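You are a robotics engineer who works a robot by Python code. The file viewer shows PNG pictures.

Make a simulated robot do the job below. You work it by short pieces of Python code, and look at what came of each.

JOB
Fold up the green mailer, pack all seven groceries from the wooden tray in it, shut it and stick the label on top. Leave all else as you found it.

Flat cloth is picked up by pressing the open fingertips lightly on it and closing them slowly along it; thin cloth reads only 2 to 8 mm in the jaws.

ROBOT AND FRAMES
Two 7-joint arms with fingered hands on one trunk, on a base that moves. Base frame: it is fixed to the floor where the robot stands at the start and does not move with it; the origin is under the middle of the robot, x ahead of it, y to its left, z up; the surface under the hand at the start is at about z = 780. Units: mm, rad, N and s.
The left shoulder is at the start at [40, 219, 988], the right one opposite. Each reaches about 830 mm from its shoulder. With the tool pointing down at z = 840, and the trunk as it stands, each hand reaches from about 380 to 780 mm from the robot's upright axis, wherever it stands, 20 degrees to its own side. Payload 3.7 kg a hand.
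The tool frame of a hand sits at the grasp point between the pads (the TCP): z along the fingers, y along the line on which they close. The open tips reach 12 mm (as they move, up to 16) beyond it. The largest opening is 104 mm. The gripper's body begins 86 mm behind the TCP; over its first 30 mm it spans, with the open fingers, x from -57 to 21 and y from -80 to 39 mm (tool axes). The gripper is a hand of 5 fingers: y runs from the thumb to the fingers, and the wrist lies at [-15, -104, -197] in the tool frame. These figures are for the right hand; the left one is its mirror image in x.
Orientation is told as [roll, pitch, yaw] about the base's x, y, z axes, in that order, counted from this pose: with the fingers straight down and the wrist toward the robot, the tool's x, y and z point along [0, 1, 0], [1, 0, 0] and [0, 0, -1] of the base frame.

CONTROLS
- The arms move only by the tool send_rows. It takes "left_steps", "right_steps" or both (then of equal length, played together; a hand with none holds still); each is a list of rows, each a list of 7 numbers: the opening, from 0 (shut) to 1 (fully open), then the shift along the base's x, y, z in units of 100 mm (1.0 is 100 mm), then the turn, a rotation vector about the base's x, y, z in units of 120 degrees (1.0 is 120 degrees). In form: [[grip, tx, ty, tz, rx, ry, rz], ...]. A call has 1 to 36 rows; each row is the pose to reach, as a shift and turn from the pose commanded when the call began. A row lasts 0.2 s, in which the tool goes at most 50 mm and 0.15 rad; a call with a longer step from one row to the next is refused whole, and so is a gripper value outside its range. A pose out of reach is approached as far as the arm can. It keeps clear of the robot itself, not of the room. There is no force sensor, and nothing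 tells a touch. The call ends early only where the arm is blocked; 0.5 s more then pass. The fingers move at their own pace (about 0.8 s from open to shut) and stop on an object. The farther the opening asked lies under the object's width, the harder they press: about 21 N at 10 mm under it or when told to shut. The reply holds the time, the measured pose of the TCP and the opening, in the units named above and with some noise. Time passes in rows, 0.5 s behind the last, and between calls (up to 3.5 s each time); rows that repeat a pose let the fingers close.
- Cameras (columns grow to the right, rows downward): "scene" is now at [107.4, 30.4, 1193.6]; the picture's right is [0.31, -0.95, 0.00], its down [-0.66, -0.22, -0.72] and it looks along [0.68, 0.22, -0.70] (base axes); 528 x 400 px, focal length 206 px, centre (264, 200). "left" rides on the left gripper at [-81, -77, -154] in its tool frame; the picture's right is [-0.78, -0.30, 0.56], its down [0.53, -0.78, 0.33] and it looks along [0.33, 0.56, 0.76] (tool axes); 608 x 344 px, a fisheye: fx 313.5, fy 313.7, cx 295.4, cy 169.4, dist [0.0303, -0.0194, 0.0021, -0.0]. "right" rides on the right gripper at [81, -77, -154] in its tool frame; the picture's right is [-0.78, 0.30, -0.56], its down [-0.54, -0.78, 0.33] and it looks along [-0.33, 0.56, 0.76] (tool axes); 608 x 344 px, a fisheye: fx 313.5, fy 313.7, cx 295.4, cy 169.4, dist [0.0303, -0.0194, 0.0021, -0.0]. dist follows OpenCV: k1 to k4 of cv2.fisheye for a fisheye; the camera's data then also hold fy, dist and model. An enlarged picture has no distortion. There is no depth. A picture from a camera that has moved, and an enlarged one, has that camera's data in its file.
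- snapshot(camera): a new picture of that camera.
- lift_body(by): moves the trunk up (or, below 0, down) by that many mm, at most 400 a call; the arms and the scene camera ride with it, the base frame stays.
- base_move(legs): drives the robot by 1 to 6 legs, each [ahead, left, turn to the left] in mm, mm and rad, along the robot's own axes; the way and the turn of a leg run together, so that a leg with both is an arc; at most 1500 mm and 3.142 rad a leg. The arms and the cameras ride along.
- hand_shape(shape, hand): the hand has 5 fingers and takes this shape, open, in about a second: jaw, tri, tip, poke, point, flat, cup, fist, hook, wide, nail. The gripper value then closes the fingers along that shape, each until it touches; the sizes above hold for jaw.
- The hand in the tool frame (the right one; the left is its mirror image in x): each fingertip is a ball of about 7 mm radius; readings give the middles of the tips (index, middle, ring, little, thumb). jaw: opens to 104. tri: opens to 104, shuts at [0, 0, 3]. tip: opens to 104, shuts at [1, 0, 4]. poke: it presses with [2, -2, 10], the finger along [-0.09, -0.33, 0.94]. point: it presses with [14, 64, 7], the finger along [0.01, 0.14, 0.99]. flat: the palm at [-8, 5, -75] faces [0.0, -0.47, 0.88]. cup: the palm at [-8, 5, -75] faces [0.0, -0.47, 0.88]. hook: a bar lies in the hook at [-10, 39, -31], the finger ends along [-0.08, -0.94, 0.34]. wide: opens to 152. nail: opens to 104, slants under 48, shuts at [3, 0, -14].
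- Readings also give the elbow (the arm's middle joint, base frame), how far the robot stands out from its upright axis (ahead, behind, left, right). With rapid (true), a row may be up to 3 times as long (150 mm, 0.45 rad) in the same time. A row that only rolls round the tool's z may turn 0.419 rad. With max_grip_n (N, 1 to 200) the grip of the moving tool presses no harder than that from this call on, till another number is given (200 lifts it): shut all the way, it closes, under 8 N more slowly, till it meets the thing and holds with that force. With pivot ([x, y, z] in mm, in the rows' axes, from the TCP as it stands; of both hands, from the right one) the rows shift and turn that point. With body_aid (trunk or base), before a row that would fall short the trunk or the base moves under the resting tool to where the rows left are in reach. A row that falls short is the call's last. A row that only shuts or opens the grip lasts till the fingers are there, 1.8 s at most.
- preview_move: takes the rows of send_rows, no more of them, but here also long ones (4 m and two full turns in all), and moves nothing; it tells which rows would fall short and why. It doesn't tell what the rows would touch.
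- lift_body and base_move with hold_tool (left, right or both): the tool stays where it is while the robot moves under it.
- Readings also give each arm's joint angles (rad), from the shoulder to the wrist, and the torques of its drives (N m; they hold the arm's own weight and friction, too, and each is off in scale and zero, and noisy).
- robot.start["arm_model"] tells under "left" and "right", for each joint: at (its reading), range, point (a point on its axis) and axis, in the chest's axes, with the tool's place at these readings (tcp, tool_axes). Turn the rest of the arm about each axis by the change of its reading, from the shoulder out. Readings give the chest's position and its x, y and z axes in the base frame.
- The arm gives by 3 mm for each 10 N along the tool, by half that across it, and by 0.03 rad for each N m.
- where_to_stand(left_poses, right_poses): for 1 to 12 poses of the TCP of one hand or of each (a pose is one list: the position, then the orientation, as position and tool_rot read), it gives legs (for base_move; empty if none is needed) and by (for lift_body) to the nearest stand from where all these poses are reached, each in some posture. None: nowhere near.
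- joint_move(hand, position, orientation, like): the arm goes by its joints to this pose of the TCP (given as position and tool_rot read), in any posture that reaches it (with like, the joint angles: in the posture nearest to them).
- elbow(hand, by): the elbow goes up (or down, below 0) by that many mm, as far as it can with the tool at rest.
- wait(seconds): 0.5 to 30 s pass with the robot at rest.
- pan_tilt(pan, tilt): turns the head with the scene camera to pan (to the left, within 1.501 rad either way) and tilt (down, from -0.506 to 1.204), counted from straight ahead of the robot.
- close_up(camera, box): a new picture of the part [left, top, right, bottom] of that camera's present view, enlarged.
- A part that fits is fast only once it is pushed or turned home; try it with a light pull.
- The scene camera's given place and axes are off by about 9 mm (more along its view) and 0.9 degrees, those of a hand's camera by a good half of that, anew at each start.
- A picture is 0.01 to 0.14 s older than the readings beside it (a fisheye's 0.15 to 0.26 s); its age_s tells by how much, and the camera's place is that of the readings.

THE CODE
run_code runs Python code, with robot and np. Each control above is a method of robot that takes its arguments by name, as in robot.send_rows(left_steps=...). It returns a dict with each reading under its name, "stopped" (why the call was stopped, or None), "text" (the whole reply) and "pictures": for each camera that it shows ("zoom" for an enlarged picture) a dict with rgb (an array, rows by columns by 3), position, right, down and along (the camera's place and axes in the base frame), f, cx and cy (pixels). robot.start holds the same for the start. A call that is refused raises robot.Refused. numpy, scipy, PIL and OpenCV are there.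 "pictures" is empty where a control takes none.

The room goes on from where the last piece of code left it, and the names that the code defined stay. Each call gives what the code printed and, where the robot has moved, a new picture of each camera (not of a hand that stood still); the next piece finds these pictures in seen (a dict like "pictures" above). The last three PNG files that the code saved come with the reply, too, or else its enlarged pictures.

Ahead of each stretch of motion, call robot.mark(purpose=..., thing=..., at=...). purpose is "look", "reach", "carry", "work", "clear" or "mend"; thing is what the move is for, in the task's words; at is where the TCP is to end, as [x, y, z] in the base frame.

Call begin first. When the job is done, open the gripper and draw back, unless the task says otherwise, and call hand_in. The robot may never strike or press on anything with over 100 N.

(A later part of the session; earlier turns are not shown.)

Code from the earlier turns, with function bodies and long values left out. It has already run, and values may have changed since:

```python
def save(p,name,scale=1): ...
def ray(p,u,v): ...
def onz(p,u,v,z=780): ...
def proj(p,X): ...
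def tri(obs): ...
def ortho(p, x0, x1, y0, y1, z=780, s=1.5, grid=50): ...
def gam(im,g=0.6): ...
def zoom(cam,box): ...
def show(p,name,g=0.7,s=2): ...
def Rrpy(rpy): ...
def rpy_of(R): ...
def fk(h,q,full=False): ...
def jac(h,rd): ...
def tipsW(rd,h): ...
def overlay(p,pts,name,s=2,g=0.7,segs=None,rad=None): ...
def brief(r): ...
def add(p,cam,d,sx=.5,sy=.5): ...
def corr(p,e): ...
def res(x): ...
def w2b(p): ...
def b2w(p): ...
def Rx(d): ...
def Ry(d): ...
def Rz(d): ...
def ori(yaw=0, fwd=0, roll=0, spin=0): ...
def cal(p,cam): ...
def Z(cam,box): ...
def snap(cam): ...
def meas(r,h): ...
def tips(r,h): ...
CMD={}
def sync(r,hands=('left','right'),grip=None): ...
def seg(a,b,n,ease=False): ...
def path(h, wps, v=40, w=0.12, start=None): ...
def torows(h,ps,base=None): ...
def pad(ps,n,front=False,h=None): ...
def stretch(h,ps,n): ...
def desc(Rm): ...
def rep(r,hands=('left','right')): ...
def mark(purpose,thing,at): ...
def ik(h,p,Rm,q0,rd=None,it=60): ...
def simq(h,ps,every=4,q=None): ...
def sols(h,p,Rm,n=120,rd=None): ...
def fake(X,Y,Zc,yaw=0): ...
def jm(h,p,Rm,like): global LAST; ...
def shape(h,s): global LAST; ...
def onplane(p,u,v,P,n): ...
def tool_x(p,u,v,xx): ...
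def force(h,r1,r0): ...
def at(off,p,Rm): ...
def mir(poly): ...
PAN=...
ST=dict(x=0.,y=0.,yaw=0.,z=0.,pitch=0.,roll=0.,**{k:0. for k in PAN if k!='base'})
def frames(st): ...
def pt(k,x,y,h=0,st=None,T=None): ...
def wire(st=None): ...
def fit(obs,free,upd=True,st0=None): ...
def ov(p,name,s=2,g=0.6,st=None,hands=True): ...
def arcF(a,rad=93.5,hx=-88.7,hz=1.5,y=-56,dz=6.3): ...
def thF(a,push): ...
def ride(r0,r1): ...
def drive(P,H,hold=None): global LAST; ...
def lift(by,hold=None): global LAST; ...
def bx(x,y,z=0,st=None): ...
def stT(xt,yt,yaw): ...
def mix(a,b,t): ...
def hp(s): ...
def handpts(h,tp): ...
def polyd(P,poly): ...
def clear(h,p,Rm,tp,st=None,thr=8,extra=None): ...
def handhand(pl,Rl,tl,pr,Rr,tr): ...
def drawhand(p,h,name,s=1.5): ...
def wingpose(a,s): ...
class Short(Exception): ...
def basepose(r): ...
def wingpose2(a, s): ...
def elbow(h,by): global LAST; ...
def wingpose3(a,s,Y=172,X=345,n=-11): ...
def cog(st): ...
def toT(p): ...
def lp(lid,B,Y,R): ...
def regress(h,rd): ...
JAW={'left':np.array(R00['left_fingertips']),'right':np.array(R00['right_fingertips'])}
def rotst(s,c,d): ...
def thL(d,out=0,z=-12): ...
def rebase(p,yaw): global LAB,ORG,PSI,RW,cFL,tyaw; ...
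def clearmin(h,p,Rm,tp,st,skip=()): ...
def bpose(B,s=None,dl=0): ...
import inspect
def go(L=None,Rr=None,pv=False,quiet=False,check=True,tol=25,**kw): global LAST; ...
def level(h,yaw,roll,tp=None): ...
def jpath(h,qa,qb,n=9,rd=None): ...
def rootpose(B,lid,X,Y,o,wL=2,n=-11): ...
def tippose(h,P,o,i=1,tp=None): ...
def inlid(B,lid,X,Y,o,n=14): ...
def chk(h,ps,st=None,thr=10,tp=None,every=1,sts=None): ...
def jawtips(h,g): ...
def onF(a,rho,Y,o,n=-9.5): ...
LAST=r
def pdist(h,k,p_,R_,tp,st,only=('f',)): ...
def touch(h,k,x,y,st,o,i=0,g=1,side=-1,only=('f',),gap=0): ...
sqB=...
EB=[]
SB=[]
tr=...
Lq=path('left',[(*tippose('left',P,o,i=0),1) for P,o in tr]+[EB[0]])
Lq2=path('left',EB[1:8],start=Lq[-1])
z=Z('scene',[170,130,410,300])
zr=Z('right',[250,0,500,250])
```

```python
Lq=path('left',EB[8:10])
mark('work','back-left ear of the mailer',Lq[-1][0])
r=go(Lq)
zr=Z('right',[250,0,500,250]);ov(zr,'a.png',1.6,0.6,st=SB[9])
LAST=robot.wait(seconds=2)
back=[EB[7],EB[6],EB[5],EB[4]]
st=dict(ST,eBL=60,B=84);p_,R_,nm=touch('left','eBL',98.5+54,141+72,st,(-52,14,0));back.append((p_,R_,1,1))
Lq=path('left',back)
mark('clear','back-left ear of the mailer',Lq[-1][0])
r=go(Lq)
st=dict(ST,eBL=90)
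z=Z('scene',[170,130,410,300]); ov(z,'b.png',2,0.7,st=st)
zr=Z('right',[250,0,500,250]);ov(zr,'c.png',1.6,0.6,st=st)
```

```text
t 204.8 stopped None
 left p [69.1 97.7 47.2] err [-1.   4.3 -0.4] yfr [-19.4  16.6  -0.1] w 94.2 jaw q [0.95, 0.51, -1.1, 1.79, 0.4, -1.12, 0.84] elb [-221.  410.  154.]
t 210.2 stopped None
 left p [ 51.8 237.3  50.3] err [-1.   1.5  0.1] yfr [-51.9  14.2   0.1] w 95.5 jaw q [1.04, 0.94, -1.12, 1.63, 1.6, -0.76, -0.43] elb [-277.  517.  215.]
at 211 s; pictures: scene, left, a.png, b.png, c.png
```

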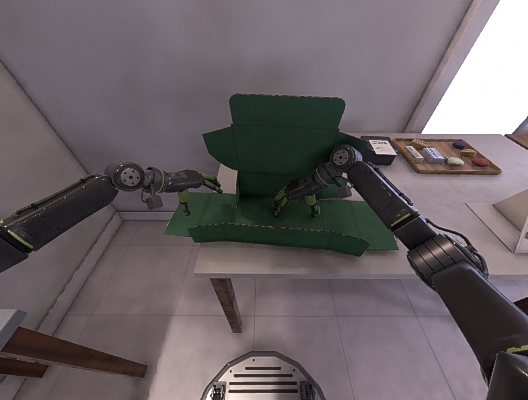

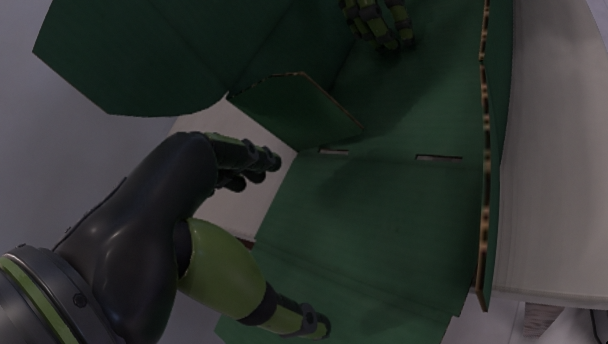

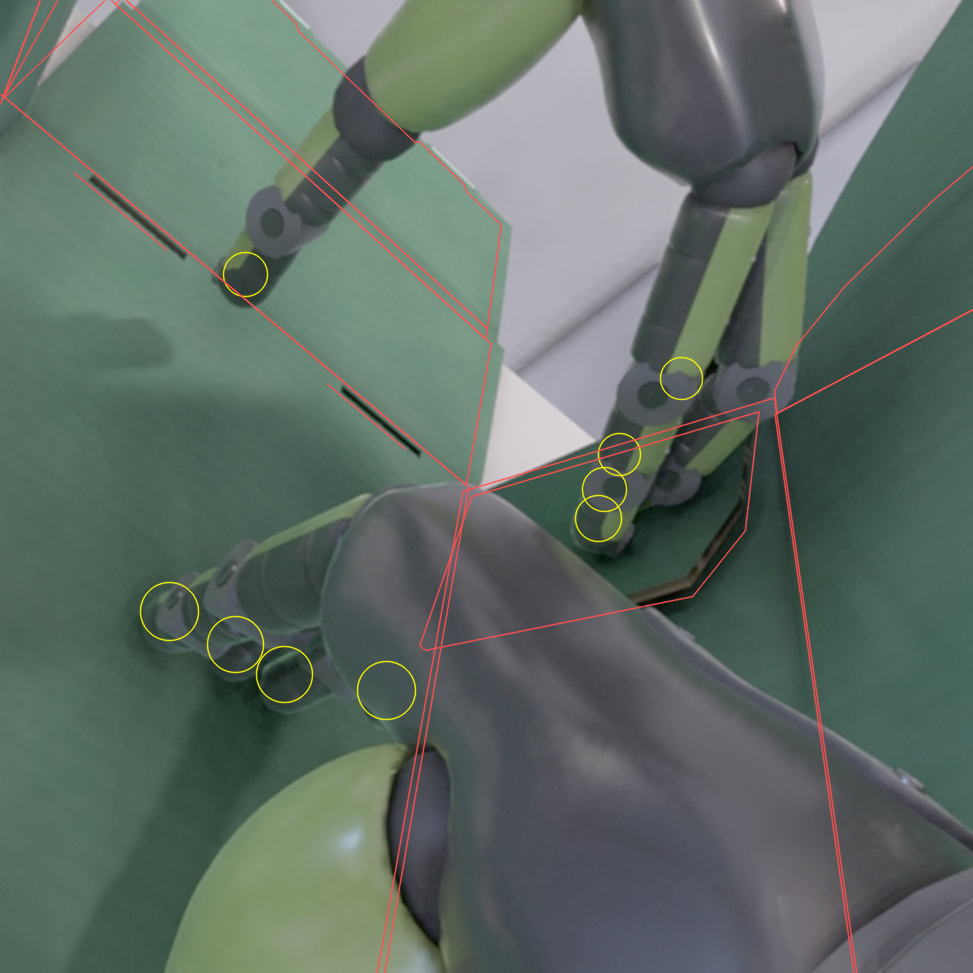

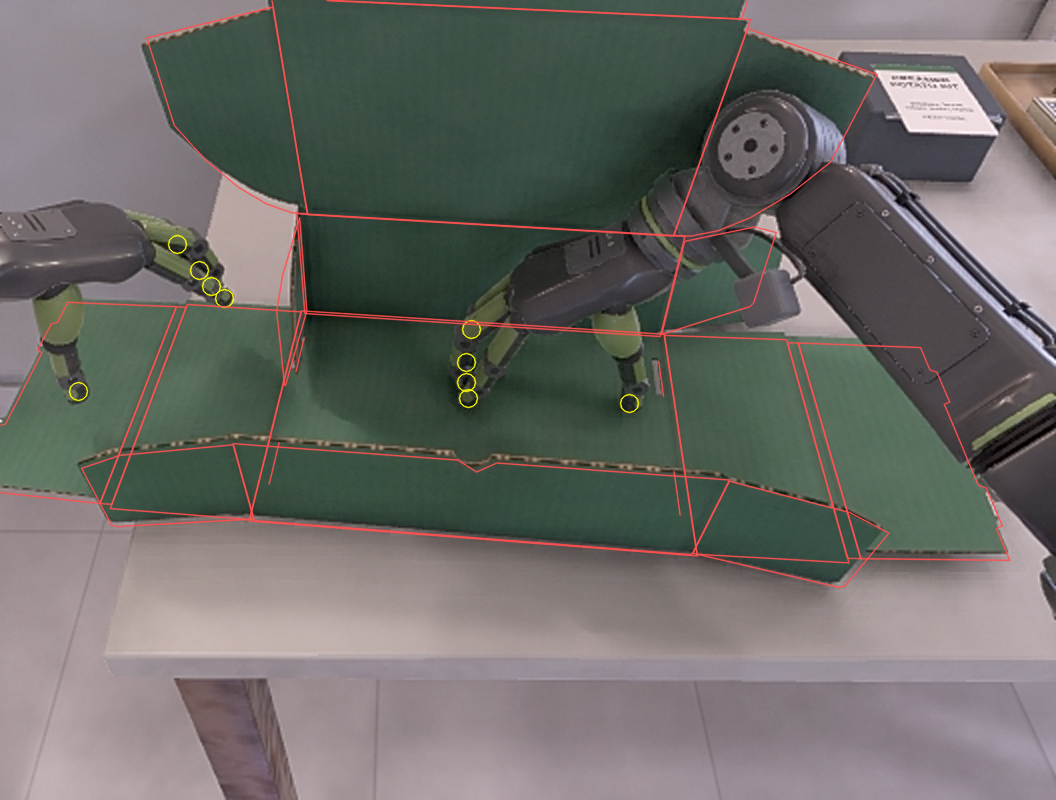

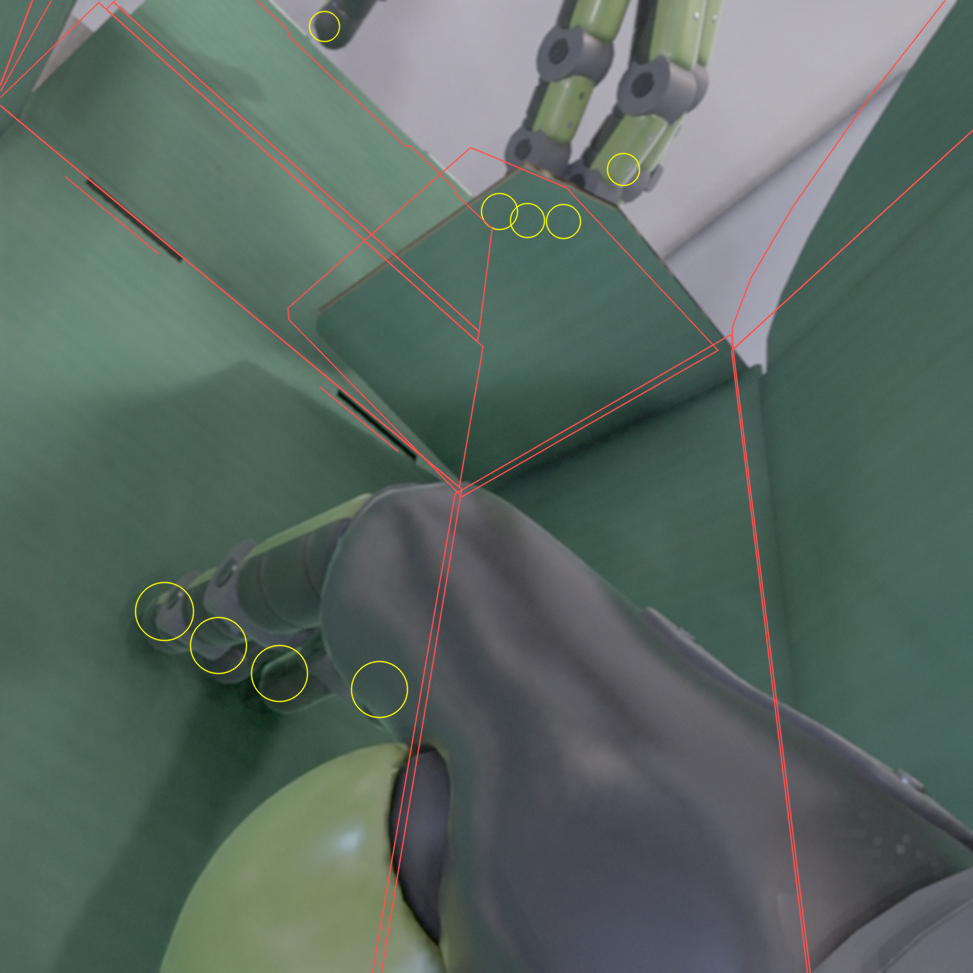

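```python
ST.update(eBL=92,B=80)
fit([(z,2,{'sRBf':(654,359),'sRBn':(659,396),'eFL1':(78,462),'eFR1':(881,531),'eFR0':(832,583),'eFL0':(108,521),'FWr':(727,474),'FWl':(238,436),'RIf':(1006,552),'ROb':(785,335),'notchL':(456,453),'notchR':(496,456),'lidLc':(304,208),'wL2':(143,44),'wR2':(873,76)}),(zr,1.6,{'sLFn':(88,182),'sLFf':(180,260),'sLBn':(339,393),'sLBf':(414,457),'eBL0':(319,315),'eBL1':(516,168),'eBL2':(619,203),'lidLc':(764,370)})],['x','y','yaw','F','eFL','eFR','B','eBL','lid'])
sqE=[(-10,86,42,54,(-50,10,0),1),(15,88,45,53,(-48,10,0),1),(40,89,52,52,(-45,10,0),1),(65,89,58,52,(-41,10,0),1),(90,87,62,52,(-36,10,0),1),(112,84,65,52,(-29,9,0),0.85),(132,83,67,52,(-21,7,0),0.62)]
EF=[];SF=[]
for a,F,rr,hh,o,g in sqE:
    st=dict(ST,eFL=a,F=F);p_,R_,nm=touch('left','eFL',-98.5-hh,141+rr,st,o,g=g);EF.append((p_,R_,g,1));SF.append(st)
    print(a,p_,nm,(p_+R_@jawtips('left',g)[0]).round(),clear('left',p_,R_,jawtips('left',g),st=st,thr=10),handhand(p_,R_,JAW['left'],*meas(LAST,'right'),JAW['right']))
# squeeze: thumb on the wall's outer face, index on the ear
def squeeze(h,wall,ear,a,st0,o,rr=66,hh=55):
    sy=1 if h=='left' else -1;sx=-1 if wall=='F' else 1
    st=dict(st0,**{ear:a});R_=ori(*o)
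    Pi=pt(ear,sx*(98.5+hh),sy*(141+rr),-3-7.5,st=st);nW=-frames(st)[wall][:3,2];P0=pt(wall,sx*150,0,-3,st=st)
    from scipy.optimize import brentq
    f=lambda g:(at(jawtips(h,g)[0],Pi,R_)+R_@jawtips(h,g)[4]-P0)@nW-8
    g=brentq(f,-0.2,1.2);return at(jawtips(h,g)[0],Pi,R_),R_,g,st
for a in (150,162,171):
    p_,R_,g,st=squeeze('left','F','eFL',a,dict(ST,F=86),(-16,4,0));EF.append((p_,R_,g,2));SF.append(st)
    print(a,p_,round(g,2),clear('left',p_,R_,jawtips('left',g),st=st,thr=8))
tr=[((30,200,105),(-52,12,0)),((-60,212,112),(-52,10,0)),((-125,208,95),(-52,10,0)),((-130,203,62),(-51,10,0))]
Lq=path('left',[(*tippose('left',P,o,i=0),1) for P,o in tr]+[EF[0]])
chk('left',Lq,thr=15)
go(Lq+path('left',EF[1:],start=Lq[-1]),pv=True);
```

```text
{'x': 26.2, 'y': 8.5, 'yaw': -5.2, 'F': 85.3, 'eFL': -10.1, 'eFR': -11.7, 'B': 80.3, 'eBL': 91.6, 'lid': 25.6} res {'sRBf': 2.7, 'sRBn': 4.0, 'eFL1': 1.2, 'eFR1': 0.2, 'eFR0': 1.8, 'eFL0': 2.5, 'FWr': 2.6, 'FWl': 5.0, 'RIf': 3.3, 'ROb': 2.4, 'notchL': 1.7, 'notchR': 2.6, 'lidLc': 3.7, 'wL2': 1.2, 'wR2': 3.6, 'sLFn': 2.0, 'sLFf': 1.7, 'sLBn': 1.6, 'sLBf': 0.9, 'eBL0': 1.2, 'eBL1': 1.9, 'eBL2': 3.7}
-10 [-145.5  243.8   44.6] f3_8 [-112.  196.   52.] ['eFL:f3_8=0'] (217, 'f1_7', 'f0_5')
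15 [-105.9  256.3   46.9] f3_8 [-71. 210.  54.] ['eFL:f1_6=7', 'eFL:f2_8=3', 'eFL:f3_8=0'] (208, 'f0_8', 'f0_6')
40 [-69.6 248.8  46.9] f1_6 [-33. 204.  54.] ['eFL:f0_8=5', 'eFL:f1_6=0', 'eFL:f2_8=5'] (187, 'f0_8', 'f1_5')
65 [-48.4 227.8  47.3] f0_8 [ -8. 186.  54.] ['eFL:f0_8=0', 'eFL:f1_6=4'] (162, 'f0_8', 'f1_5')
90 [-42.8 199.7  49.7] f0_7 [  1. 162.  57.] ['eFL:f0_7=0'] (136, 'f0_8', 'f1_5')
112 [-43.6 166.9  55.2] f0_5 [ -2. 138.  60.] ['eFL:f0_5=0'] (109, 'f0_8', 'f1_5')
132 [-47.9 134.5  58.6] f0_8 [-14. 115.  60.] ['F:th10=9', 'eFL:f0_8=0'] (86, 'f0_8', 'f1_4')
150 [-50.3 114.8  61.1] 0.36 ['F:th10=0', 'eFL:f0_8=0']
162 [-56.9 107.   60.8] 0.25 ['F:th10=0', 'eFL:f0_8=0']
171 [-62.2 102.8  60.5] 0.15 ['F:th10=0', 'eFL:f0_8=0', 'eFL:f1_8=6']
0 [ 26. 242.  73.]  [1.1, 1.0, -1.1, 1.7, 1.6, -0.8, -0.3] [-295.  531.  229.] []
1 [ -1. 248.  96.]  [1.1, 1.1, -1.1, 1.9, 1.6, -0.8, -0.3] [-312.  545.  244.] []
2 [-31. 253.  99.]  [1.1, 1.2, -1.1, 2.0, 1.6, -0.8, -0.2] [-334.  557.  252.] []
3 [-61. 257. 102.]  [1.1, 1.3, -1.1, 2.1, 1.6, -0.8, -0.2] [-356.  568.  263.] []
4 [-91. 261. 105.]  [1.0, 1.4, -1.1, 2.2, 1.6, -0.8, -0.1] [-380.  577.  274.] []
5 [-124.  259.   96.]  [1.0, 1.4, -1.1, 2.3, 1.5, -0.7, -0.1] [-404.  583.  285.] ['eFL:f1_8=11']
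6 [-156.  257.   88.]  [1.0, 1.5, -1.1, 2.4, 1.4, -0.6, -0.0] [-428.  587.  298.] []
7 [-162.  251.   55.]  [0.9, 1.5, -1.2, 2.4, 1.2, -0.6, 0.1] [-423.  586.  290.] []
8 [-145.  244.   45.]  [0.9, 1.4, -1.2, 2.4, 1.2, -0.6, 0.1] [-405.  582.  274.] ['eFL:f2_6=9', 'eFL:f3_8=-1']
21 rows every row is in reach
at 213 s; pictures: scene
```

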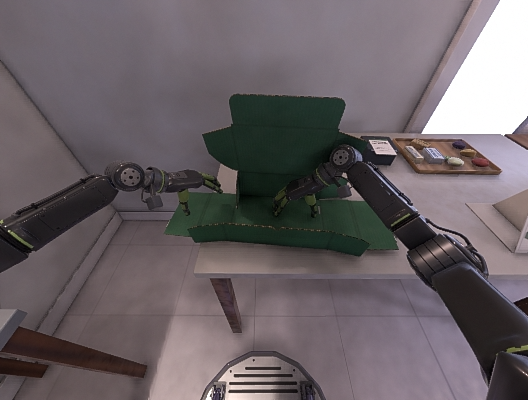

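```python
tr=[((30,200,108),(-52,12,0)),((-60,212,116),(-52,10,0)),((-122,208,100),(-52,10,0)),((-128,201,62),(-51,10,0))]
Lq=path('left',[(*tippose('left',P,o,i=0),1) for P,o in tr]+[EF[0]])
mark('reach','front-left ear of the mailer',Lq[-1][0])
Lq2=path('left',[(*e[:3],1) for e in EF[1:]],start=Lq[-1])
r=go(Lq,quiet=True)
mark('work','front-left ear of the mailer',Lq2[-1][0])
r=go(Lq2);print(tips(r,'left'))
z=Z('scene',[170,130,410,300]); ov(z,'b.png',2,0.7,st=SF[-1])
zr=Z('right',[100,0,400,300]);ov(zr,'c.png',1.6,0.6,st=SF[-1])
```

```text
t 218.5 stopped None
 left p [-61.6 103.3  61. ] err [0.6 0.5 0.5] yfr [-15.9   4.2   0.2] w 32.2 jaw q [1.03, 0.58, -1.21, 2.18, 0.56, -1.55, 1.1] elb [-218.  431.  174.]
[[-27.6  87.1  59.7]
 [-40.5 108.2  58.2]
 [-37.8 124.   61.8]
 [-32.8 138.9  74.3]
 [-80.8 109.1  55.1]]
at 219 s; pictures: scene, left, b.png, c.png
```

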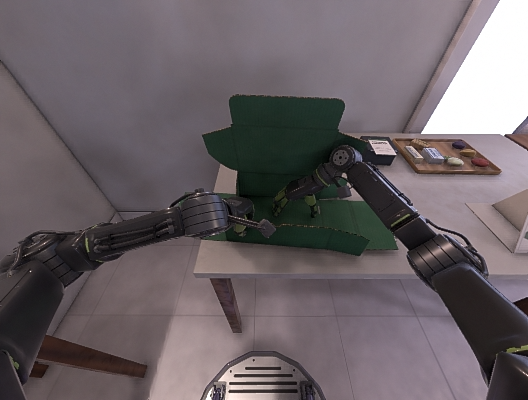

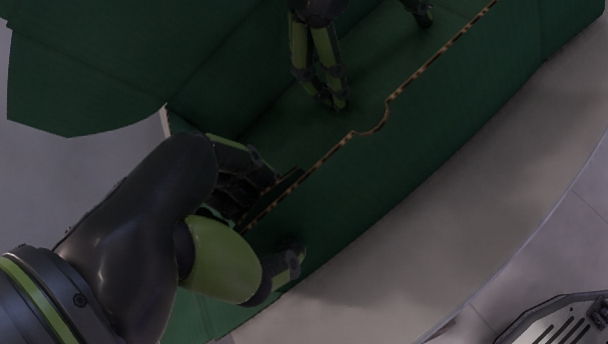

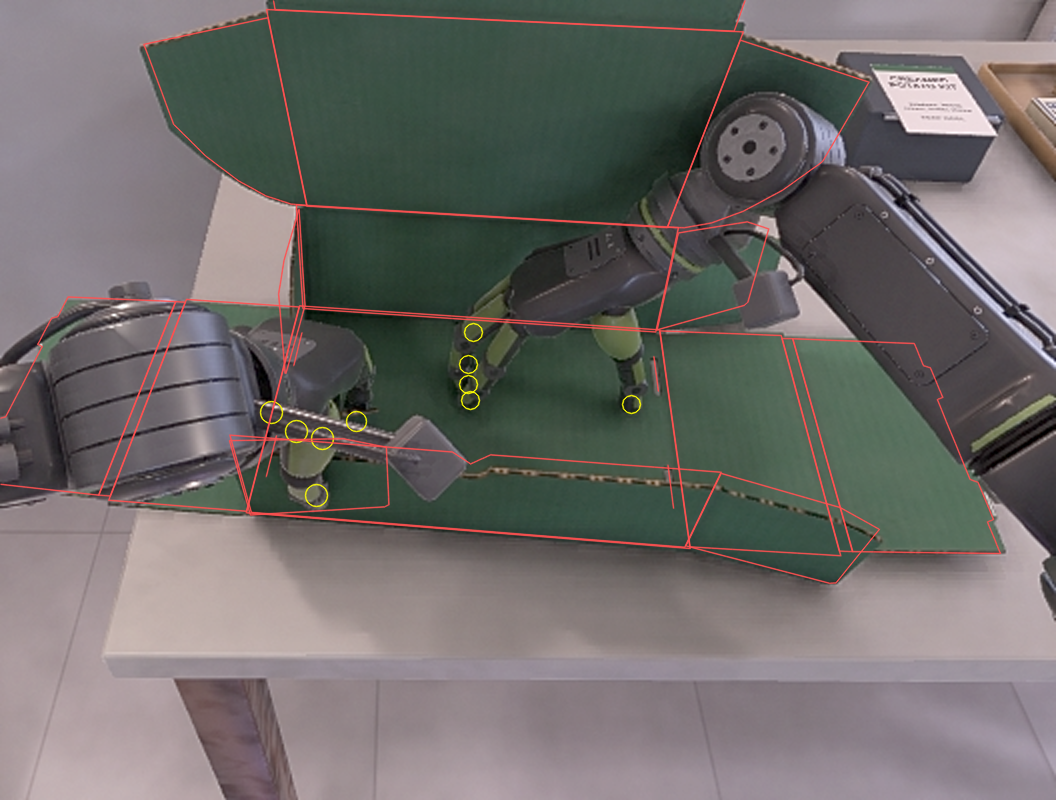

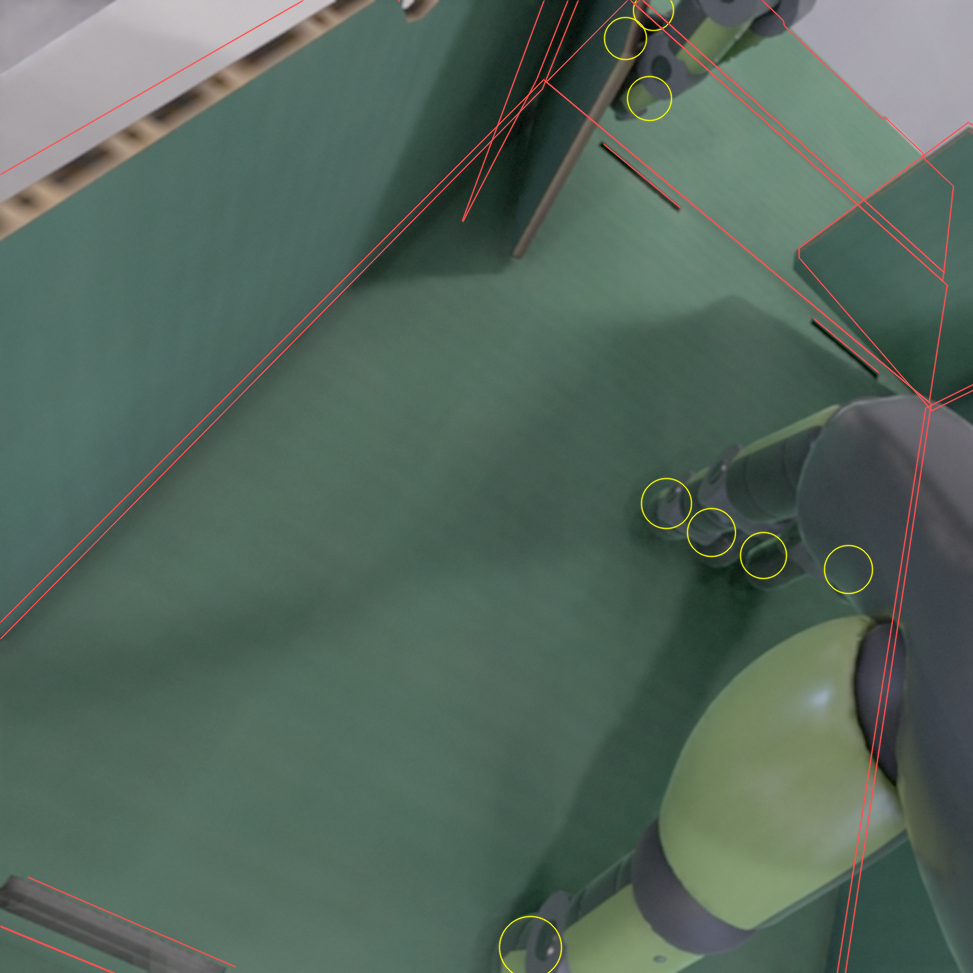

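```python
Lq=path('left',[(None,None,0.0,2)])
r=go(Lq,max_grip_n=8);print(tips(r,'left'))
zr=Z('right',[100,0,400,300]);ov(zr,'c.png',1.6,0.6,st=SF[-1])
zl=Z('left',[180,110,400,330]);ov(zl,'b.png',1.6,0.5,st=SF[-1])
```

```text
t 221.7 stopped None
 left p [-61.3 103.5  61.2] err [1.  0.7 0.7] yfr [-15.9   4.2   0.2] w 17.9 jaw q [1.03, 0.58, -1.21, 2.18, 0.56, -1.55, 1.1] elb [-217.  432.  174.]
[[-40.5  91.3  59.9]
 [-49.7 110.8  58.1]
 [-42.3 126.4  62.1]
 [-36.3 140.2  74.5]
 [-72.3 107.1  58.7]]
at 223 s; pictures: scene, left, c.png, b.png
```

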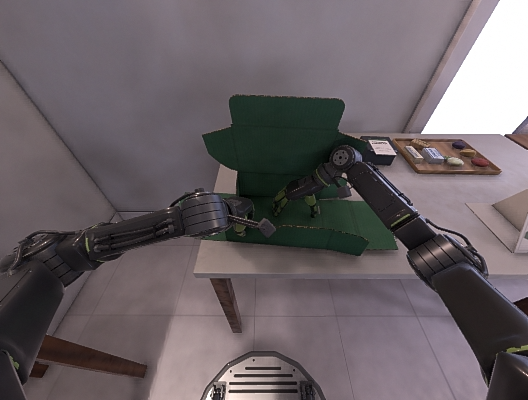

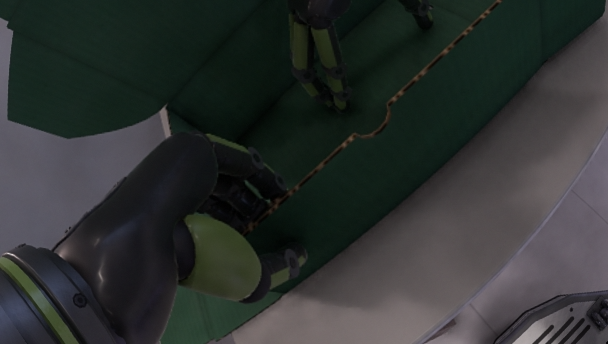

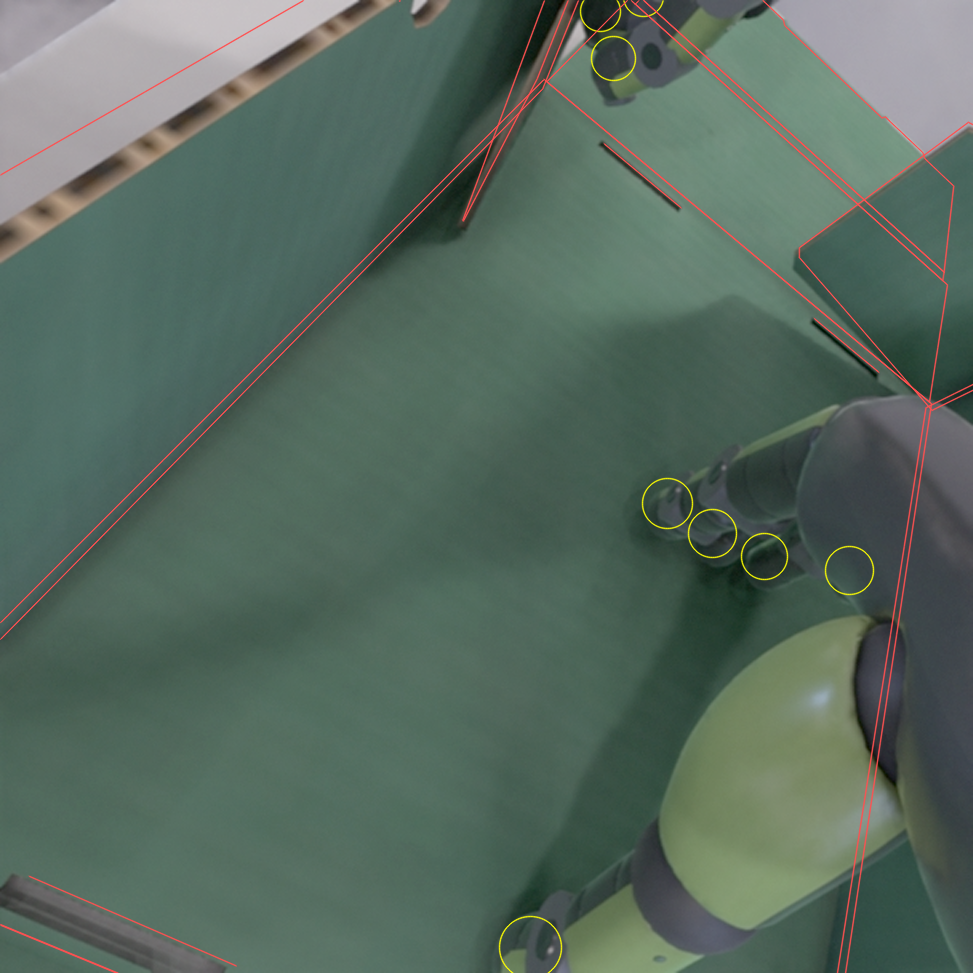

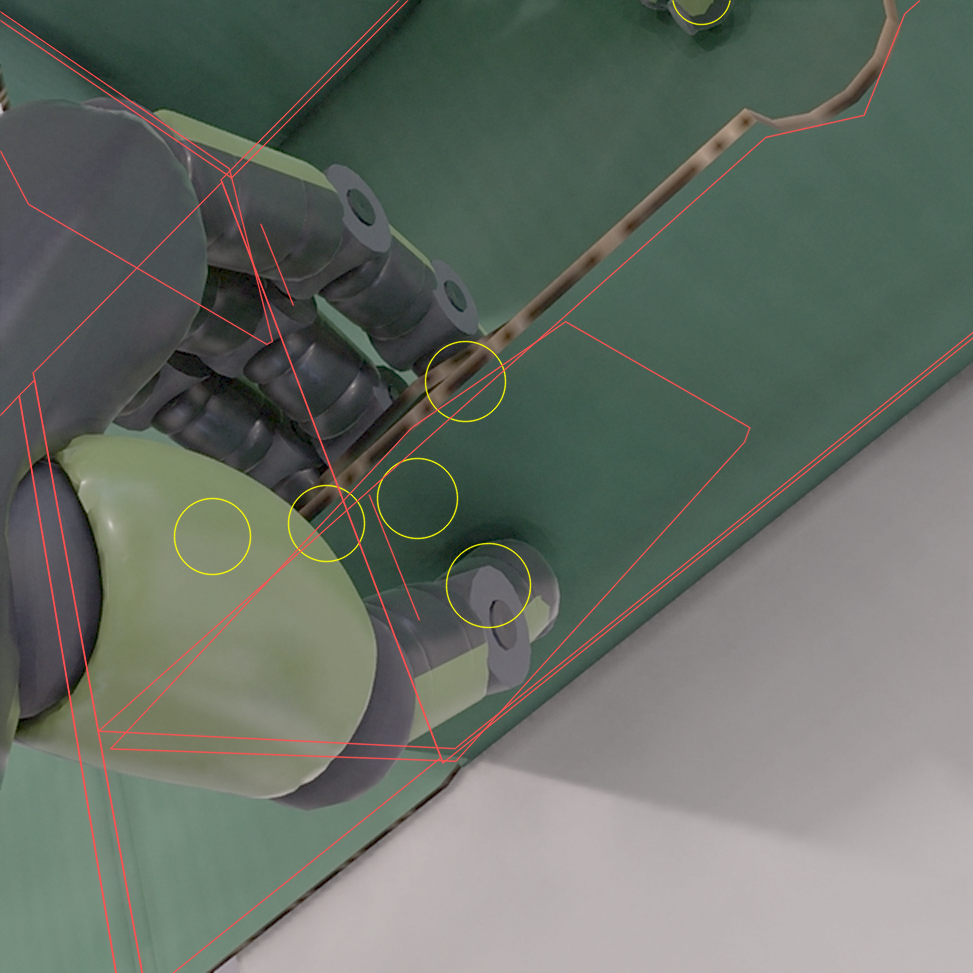

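```python
Lq=path('left',[(*EF[7][:2],0.5,2),(*EF[6][:2],0.75,1),(*EF[5][:2],0.95,1),(*EF[4][:3],1),(EF[3][0]+[-3,8,4],EF[3][1],1,1)])
mark('clear','front-left ear of the mailer',Lq[-1][0])
r=go(Lq,max_grip_n=200)
st=dict(ST,eFL=90)
z=Z('scene',[170,130,410,300]); ov(z,'b.png',2,0.7,st=st)
zr=Z('right',[150,0,450,300]);ov(zr,'c.png',1.6,0.6,st=st)
zl=snap('left');ov(zl,'a.png',2,0.5,st=st)
```

```text
t 225.0 stopped None
 left p [-50.5 233.7  47.9] err [ 0.9 -2.1 -3.4] yfr [-41.  10.   0.] w 101.5 jaw q [0.96, 1.16, -1.16, 2.12, 1.08, -0.76, 0.29] elb [-338.  556.  232.]
at 226 s; pictures: scene, left, b.png, c.png, a.png
```

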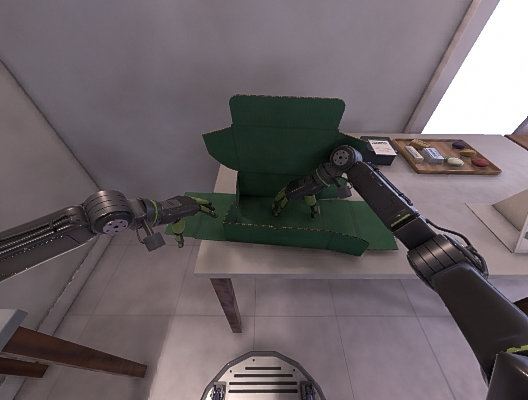

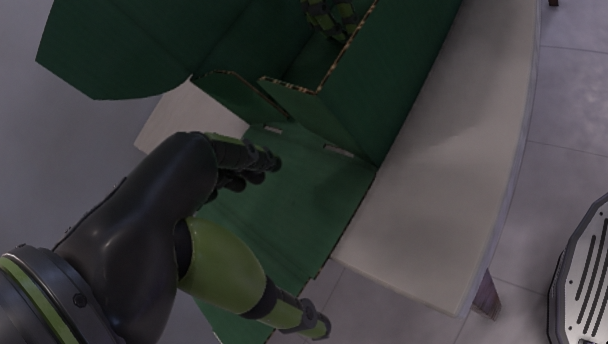

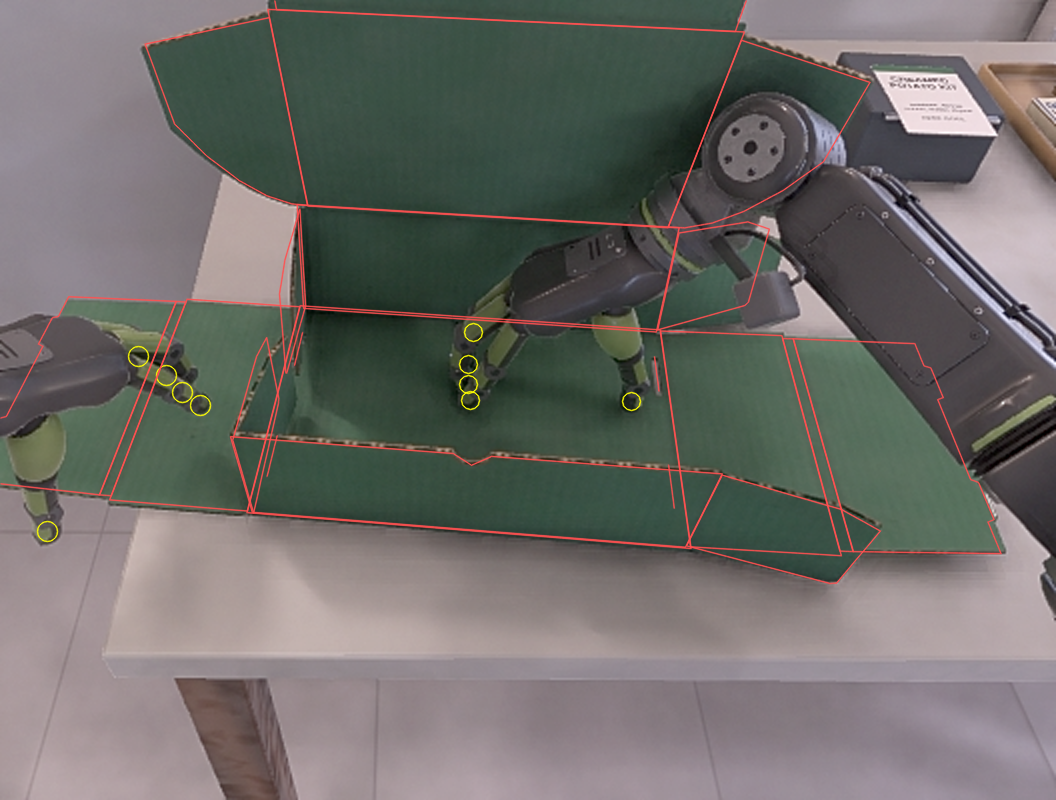

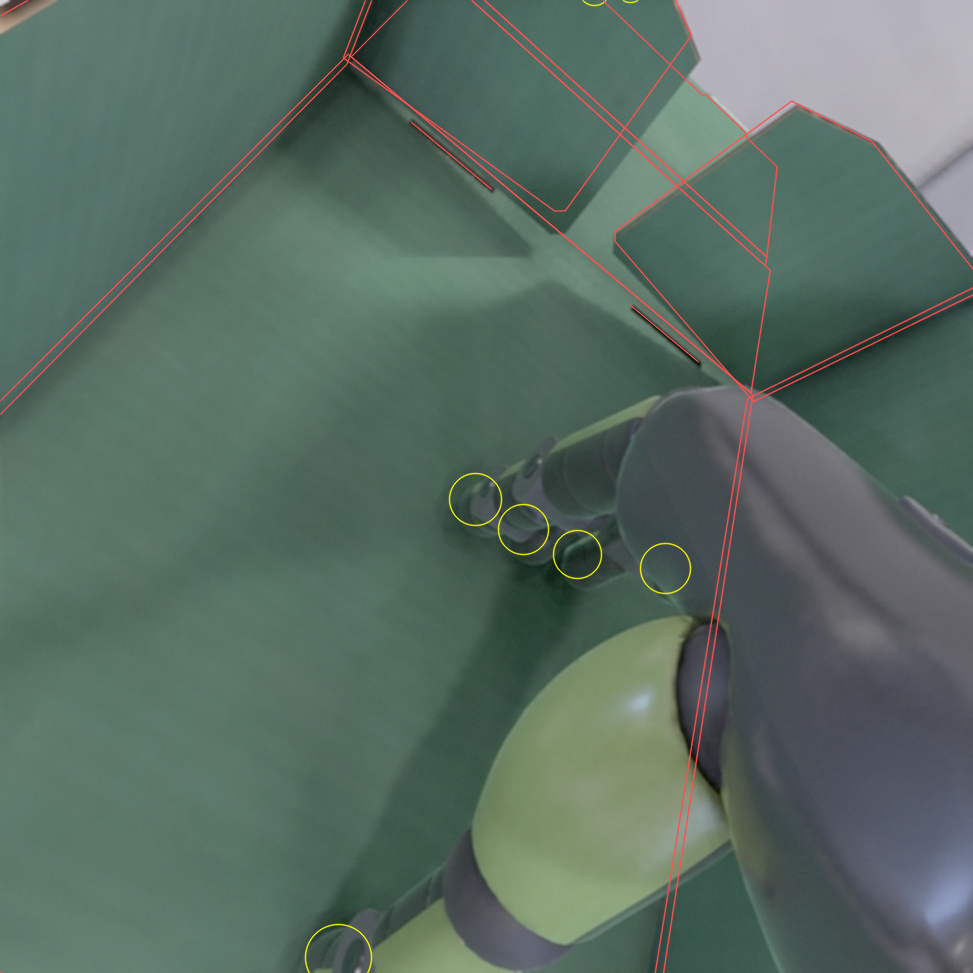

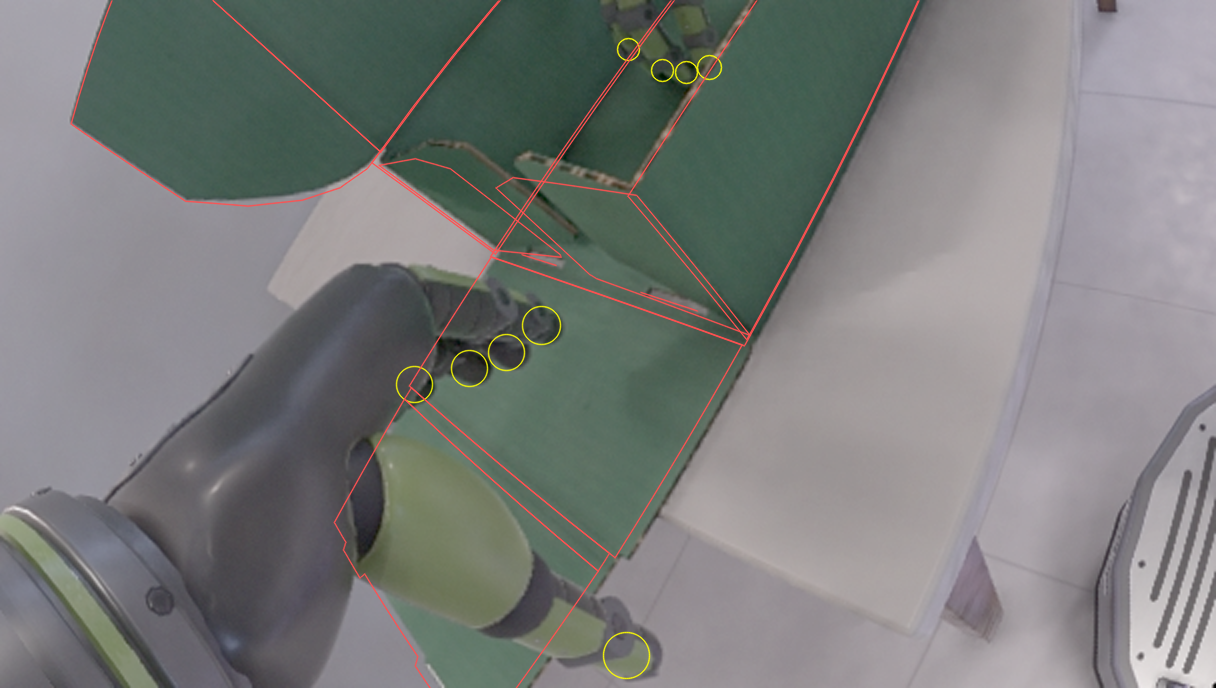

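```python
ST.update(eFL=96,eBL=96)
fit([(z,2,{'sRBf':(654,358),'sRBn':(659,395),'eFR1':(880,535),'eFR0':(834,581),'FWr':(720,472),'FWl':(236,433),'RIf':(1004,552),'ROb':(785,335),'notchL':(455,451),'notchR':(493,454),'lidLc':(304,206),'wL2':(143,44),'wR2':(872,76),'LOf':(108,503)}),(zr,1.6,{'sLFn':(413,122),'sLFf':(493,189),'sLBn':(633,307),'sLBf':(699,364),'eBL0':(614,243),'eBL1':(797,106),'eBL2':(876,141),'eFL0':(560,235),'eFL1':(700,60)}),(zl,2,{'eFL1':(515,165),'eFL2':(528,154),'eBL1':(465,143),'eBL2':(428,142),'eBL0':(579,238),'wL2':(72,122),'wL1':(190,200),'LOf':(628,557),'FWl':(636,186),'lidLc':(381,152)})],['x','y','yaw','F','eFL','eFR','B','eBL','lid'])
from scipy.optimize import minimize
def sidegeom(th):
    a=np.radians(np.cumsum(th));P=[np.array([144.,1.5])]
    for L_,aa in zip((93,8,91),a): P.append(P[-1]+L_*np.array([np.cos(aa),np.sin(aa)]))
    return np.array(P)
def tobox(P,st=None):
    T=np.linalg.inv(frames(st or ST)['base']);return np.array(P)@T[:3,:3].T+T[:3,3]
def rollsim(h,ps,th0=(0,0,0),rest=(0,0,0),verbose=True):
    sy=1 if h=='left' else -1;th=np.array(th0,float);out=[];full=[ps[0]]
    for a,b in zip(ps[:-1],ps[1:]): full+=seg(a,b,6)
    for n,(p_,R_,g) in enumerate(full):
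        X,rad,nm=handpts(h,jawtips(h,g));X=tobox(X@R_.T+p_);m=np.abs(X[:,0])<97+rad*0.3;Q=np.c_[X[m,1]*sy,X[m,2]];rad=rad[m];nm=np.array(nm)[m]
        def pen(th):
            P=sidegeom(th);D=[]
            for i in range(3):
                d=P[i+1]-P[i];L_=np.linalg.norm(d);d=d/L_;t=np.clip((Q-P[i])@d,0,L_);D.append(np.linalg.norm(Q-P[i]-t[:,None]*d,axis=1)-1.5-rad)
            return np.array(D)
        def E(t):
            D=pen(t);return 0.5*np.sum((t-rest)**2)+300*np.sum(np.minimum(D,0)**2)+50*max(t[0]-91,0)**2+50*min(t[0],0)**2+50*max(t.sum()-270,0)**2
        th=minimize(E,th,method='L-BFGS-B',bounds=[(v-6,v+9) for v in th]).x
        if n%6==0:
            D=pen(th);c=sorted({('O','B','I')[i]+':'+nm[j] for i,j in zip(*np.where(D<0.3))});out.append(th.copy())
            if verbose: print(n//6,th.round(),'dir',round(th.sum()),'pen',D.min().round(1) if D.size else None,c)
    return out
def twotip(h,Pf,Pt,yaw,X=0,i=1):
    # finger and thumb tips given as (Y,z) in the box frame; heading yaw (W)
    sy=1 if h=='left' else -1;c=abs(np.sin(np.radians(yaw-ST['yaw'])))
    dy=(Pt[0]-Pf[0])/c;dz=Pf[1]-Pt[1];fw=np.degrees(np.arctan2(dz,dy));D=np.hypot(dy,dz);g=(D-15)/104
    R_=ori(yaw,fw,0);return at(jawtips(h,g)[4],bx(X,sy*Pt[0],Pt[1]),R_),R_,g
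def onetip(h,Pf,o,g,X=0,i=1):
    sy=1 if h=='left' else -1;R_=ori(*o);return at(jawtips(h,g)[i],bx(X,sy*Pf[0],Pf[1]),R_),R_,g
LW=[onetip('left',(365,-25),(-62,50,0),.62,X=-45),onetip('left',(318,-25),(-62,55,0),.62,X=-40),onetip('left',(308,15),(-63,60,0),.62,X=-38),onetip('left',(288,55),(-65,66,0),.62,X=-35),onetip('left',(255,92),(-68,72,0),.62,X=-30),onetip('left',(215,120),(-72,74,0),.62,X=-25),
    twotip('left',(170,134),(190,57),-76,X=-30),twotip('left',(130,132),(164,60),-80,X=-25),twotip('left',(102,122),(154,62),-85,X=-20),twotip('left',(86,102),(153.5,62),-88,X=-15),twotip('left',(77,78),(153.5,60),-91,X=-10),twotip('left',(76,56),(153.5,55),-94,X=-8),twotip('left',(92,45),(153.5,48),-95,X=-8),twotip('left',(110,42),(153.5,43),-95,X=-8),twotip('left',(126,42),(153.5,42),-95,X=-8)]
for w in LW: print(w[0].round(),desc(w[1]),round(w[2],2))
TH=rollsim('left',[list(w) for w in LW])
```

```text
{'x': 26.3, 'y': 7.7, 'yaw': -5.2, 'F': 86.2, 'eFL': 97.7, 'eFR': -12.4, 'B': 79.9, 'eBL': 98.2, 'lid': 25.9} res {'sRBf': 1.9, 'sRBn': 3.1, 'eFR1': 3.5, 'eFR0': 2.4, 'FWr': 2.0, 'FWl': 3.4, 'RIf': 1.7, 'ROb': 2.3, 'notchL': 0.2, 'notchR': 0.2, 'lidLc': 0.7, 'wL2': 0.1, 'wR2': 3.6, 'LOf': 4.5, 'sLFn': 1.9, 'sLFf': 1.4, 'sLBn': 1.5, 'sLBf': 0.9, 'eBL0': 3.9, 'eBL1': 2.6, 'eBL2': 2.4, 'eFL0': 5.0, 'eFL1': 0.4, 'eFL2': 1.4, 'wL1': 2.1}
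[ -8. 395. -53.] [-62.  50.   0.] 0.62
[ -7. 346. -55.] [-62.  55.   0.] 0.62
[ -4. 334. -17.] [-63.  60.   0.] 0.62
[ -1. 311.  21.] [-65.  66.   0.] 0.62
[  3. 275.  56.] [-68.  72.   0.] 0.62
[  6. 235.  83.] [-72.  74.   0.] 0.62
[ 15. 192.  96.] [-76.   74.6   0. ] 0.62
[ 19. 158.  97.] [-80.   63.9   0. ] 0.63
[ 22. 138.  94.] [-85.   48.6  -0. ] 0.62
[ 26. 129.  84.] [-88.   30.5   0. ] 0.61
[ 29. 124.  72.] [-91.   13.2   0. ] 0.61
[ 29. 122.  58.] [-94.    0.7   0. ] 0.6
[ 29. 130.  49.] [-95.   -2.8   0. ] 0.45
[ 30. 139.  45.] [-95.   -1.3   0. ] 0.27
[ 31. 147.  45.] [-95.  -0.   0.] 0.12
0 [0. 0. 0.] dir 0 pen 20.9 []
1 [4. 2. 2.] dir 9 pen 0.3 []
2 [12.  6.  6.] dir 24 pen -0.0 ['I:f1_4']
3 [ 5.  0. -0.] dir 5 pen 15.0 []
4 [ 2. -0.  0.] dir 2 pen 0.1 ['I:th8', 'I:th9']
5 [-0. -0. -0.] dir 0 pen 32.3 []
6 [-0. -0. -0.] dir 0 pen 23.6 []
7 [-0. -0. -0.] dir 0 pen 49.0 []
8 [-0. -0. -0.] dir 0 pen 51.0 []
9 [-0. -0. -0.] dir 0 pen 51.0 []
10 [-0. -0. -0.] dir 0 pen 49.0 []
11 [-0. -0. -0.] dir 0 pen 44.0 []
12 [-0. -0. -0.] dir 0 pen 37.0 []
13 [-0. -0. -0.] dir 0 pen 32.0 []
14 [-0. -0. -0.] dir 0 pen 31.0 []
at 226 s; pictures: none, as the robot has not moved
```

```python
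src=inspect.getsource(rollsim).replace('seg(a,b,6)','seg(a,b,NS)').replace('n%6','n%NS').replace('n//6','n//NS').replace('(v-6,v+9)','(v-1.0,v+2.5)').replace('verbose=True','verbose=True,NS=24')
exec(src)
TH=rollsim('left',[list(w) for w in LW])
```

```text
0 [0. 0. 0.] dir 0 pen 20.9 []
1 [4. 2. 2.] dir 9 pen -0.0 ['I:f1_4']
2 [12.  6.  6.] dir 24 pen 0.3 ['I:f1_4']
3 [20. 10.  9.] dir 40 pen -0.0 ['I:f1_4', 'I:f1_5']
4 [38. 13. 10.] dir 61 pen -0.0 ['I:f0_8']
5 [54. 19. 16.] dir 90 pen -0.0 ['I:f0_8']
6 [63. 33. 28.] dir 125 pen -0.1 ['I:f0_8']
7 [80. 35. 30.] dir 145 pen -0.1 ['I:f0_8', 'O:th10']
8 [89. 40. 35.] dir 164 pen -0.1 ['I:f0_8', 'O:th10']
9 [90. 52. 47.] dir 188 pen -0.1 ['I:f0_8', 'I:f1_8', 'O:th10']
10 [90. 61. 57.] dir 208 pen -0.1 ['I:f1_8', 'O:th10']
11 [90. 68. 65.] dir 222 pen -0.1 ['I:f0_8', 'I:f1_8', 'O:th10']
12 [90. 75. 73.] dir 237 pen -0.2 ['I:f0_8', 'I:f1_8', 'O:th10']
13 [90. 82. 81.] dir 253 pen -0.3 ['I:f0_8', 'I:f1_8', 'O:th10']
14 [89. 89. 89.] dir 268 pen -0.4 ['I:f0_8', 'I:f1_8', 'O:th10']
at 226 s; pictures: none, as the robot has not moved
```

```python
RH2,dz2=level('right',87,9.5)
c0=CMD['right'][0]+CMD['right'][1]@((JAW['right'][1]+JAW['right'][4])/2)
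pH2=at((JAW['right'][1]+JAW['right'][4])/2,c0,RH2)
print(CMD['right'][0],pH2,clear('right',*meas(LAST,'right'),JAW['right'],thr=10))
for B,l in [(78,24),(76,23),(74,22)]:
    st=dict(ST,B=B,lid=l);print(B,l,clear('right',pH2+[2,1,12],RH2,JAW['right'],st=st,thr=10)[-4:],tobox(pt('wL',271,215,st=st)).round(),tobox(pt('wL',240,200,st=st)).round())
stL=lambda th:dict(ST,LO=th[0],LB=th[1],LI=th[2],B=76,lid=23)
tr=[onetip('left',(290,45),(-52,25,0),.8,X=-50),onetip('left',(362,25),(-60,42,0),.62,X=-48)]
Lq=path('left',tr+LW[:1]);chk('left',Lq,thr=15)
q=ik('left',*Lq[-1][:2],simq('left',Lq,100))[0]
for w,th in zip(LW,TH):
    q,e,el=ik('left',w[0],w[1],q);print(np.round(q,1).tolist(),round(e,3),el.round(),[c for c in clear('left',w[0],w[1],jawtips('left',w[2]),st=stL(th),thr=12,extra=el) if not c.startswith(('LI:f','LO:th'))],handhand(w[0],w[1],jawtips('left',w[2]),pH2,RH2,JAW['right']))
go(Lq+path('left',LW[1:],start=Lq[-1]),pv=True);
```

```text
[ 30.  -50.    0.9] [ 30.3 -50.    1.3] ['base:f0_8=1', 'base:f1_8=-0', 'base:f2_8=3', 'base:th10=-3', 'lid:wrist=7', 'wR:wrist=-2', 'table:th10=0']
78 24 ['base:th10=-1', 'lid:wrist=-0', 'wR:wrist=-12', 'table:th10=2'] [104. 215. 171.] [110. 200. 140.]
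76 23 ['base:th10=-1', 'lid:wrist=7', 'wR:wrist=-3', 'table:th10=2'] [112. 215. 171.] [116. 200. 140.]
74 22 ['base:f2_8=0', 'base:th10=-1', 'wR:wrist=6', 'table:th10=2'] [119. 215. 170.] [121. 200. 139.]
0 [-46. 267.  44.]  [0.9, 1.3, -1.2, 2.0, 1.4, -0.5, -0.1] [-368.  568.  249.] []
1 [-40. 299.  36.]  [0.9, 1.3, -1.2, 1.9, 1.9, -0.4, -0.7] [-386.  574.  255.] []
2 [-34. 331.  28.]  [0.7, 1.3, -1.0, 1.8, 2.4, -0.5, -1.2] [-396.  575.  248.] []
3 [-27. 352.  19.]  [0.6, 1.3, -0.9, 1.6, 2.7, -0.6, -1.6] [-397.  572.  231.] []
4 [-21. 374.  10.]  [0.5, 1.2, -0.8, 1.4, 2.8, -0.8, -1.8] [-391.  564.  210.] []
5 [-14. 395.   2.]  [0.5, 1.1, -0.8, 1.2, 2.8, -1.1, -1.9] [-377.  551.  186.] []
6 [-11. 395. -26.]  [0.5, 1.0, -0.8, 1.0, 2.8, -1.2, -2.0] [-363.  533.  158.] ['LI:f0_8=10']
7 [ -8. 395. -53.]  [0.5, 0.9, -0.8, 0.8, 2.8, -1.4, -2.0] [-341.  507.  134.] []
0 [-45.6 267.5  43.5] [0.92, 1.28, -1.18, 2.05, 1.36, -0.54, -0.06] 0.0 [-368.  568.  249.]
7 [ -8.4 395.3 -52.7] [0.53, 0.89, -0.76, 0.79, 2.83, -1.36, -2.04] 0.001 [-341.  507.  134.]
[0.5, 0.9, -0.8, 0.8, 2.8, -1.4, -2.0] 0.001 [-341.  507.  134.] [] (345, 'f0_8', 'f1_6')
[0.4, 0.8, -0.7, 0.9, 2.8, -1.3, -2.1] 0.001 [-350.  494.  112.] [] (298, 'f0_8', 'f1_6')
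[0.4, 0.8, -0.6, 1.0, 2.8, -1.3, -2.0] 0.001 [-356.  496.  110.] [] (285, 'f0_8', 'f1_6')
[0.4, 0.8, -0.5, 1.1, 2.8, -1.3, -2.0] 0.001 [-356.  489.  103.] [] (266, 'f0_8', 'f1_5')
[0.4, 0.7, -0.5, 1.1, 2.8, -1.3, -1.9] 0.001 [-348.  475.   93.] [] (239, 'f0_8', 'f1_4')
[0.4, 0.7, -0.5, 1.2, 2.8, -1.2, -1.9] 0.0 [-335.  466.   91.] [] (208, 'f0_8', 'f1_3')
[0.5, 0.6, -0.5, 1.2, 2.8, -1.2, -1.8] 0.0 [-311.  446.   90.] [] (173, 'f0_8', 'f1_3')
[0.7, 0.6, -0.7, 1.3, 2.7, -1.1, -1.7] 0.0 [-289.  452.  111.] [] (135, 'f1_8', 'f1_2')
[0.8, 0.7, -0.9, 1.3, 2.5, -1.1, -1.5] 0.0 [-257.  456.  149.] [] (104, 'f1_8', 'f1_2')
[1.1, 0.7, -1.1, 1.3, 2.2, -1.1, -1.3] 0.0 [-227.  453.  193.] [] (80, 'f1_8', 'f1_2')
[1.3, 0.6, -1.3, 1.3, 2.0, -1.1, -1.1] 0.0 [-198.  432.  229.] [] (62, 'f1_7', 'f1_3')
[1.3, 0.5, -1.4, 1.3, 1.9, -1.2, -1.0] 0.0 [-180.  409.  250.] ['LB:th6=7'] (50, 'f1_6', 'f1_3')
[1.4, 0.5, -1.4, 1.3, 1.9, -1.2, -1.0] 0.0 [-177.  406.  252.] ['LB:th6=8'] (57, 'f1_5', 'f1_3')
[1.3, 0.5, -1.4, 1.3, 1.9, -1.2, -1.0] 0.0 [-182.  412.  248.] ['eFL:f0_8=10', 'eBL:f2_8=10', 'LB:th5=11'] (72, 'f1_4', 'f1_3')
[1.3, 0.5, -1.4, 1.2, 1.9, -1.2, -1.1] 0.001 [-186.  418.  245.] ['eFL:f0_8=-6', 'eFL:f1_8=6', 'eBL:f1_8=5', 'eBL:f2_8=-6', 'eBL:f3_8=-3', 'LO:f0_8=9', 'LO:f1_8=10', 'LO:f2_8=10', 'LO:f3_8=12', 'LI:th10=9'] (88, 'f1_3', 'f1_3')
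35 rows every row is in reach
at 228 s; pictures: scene
```

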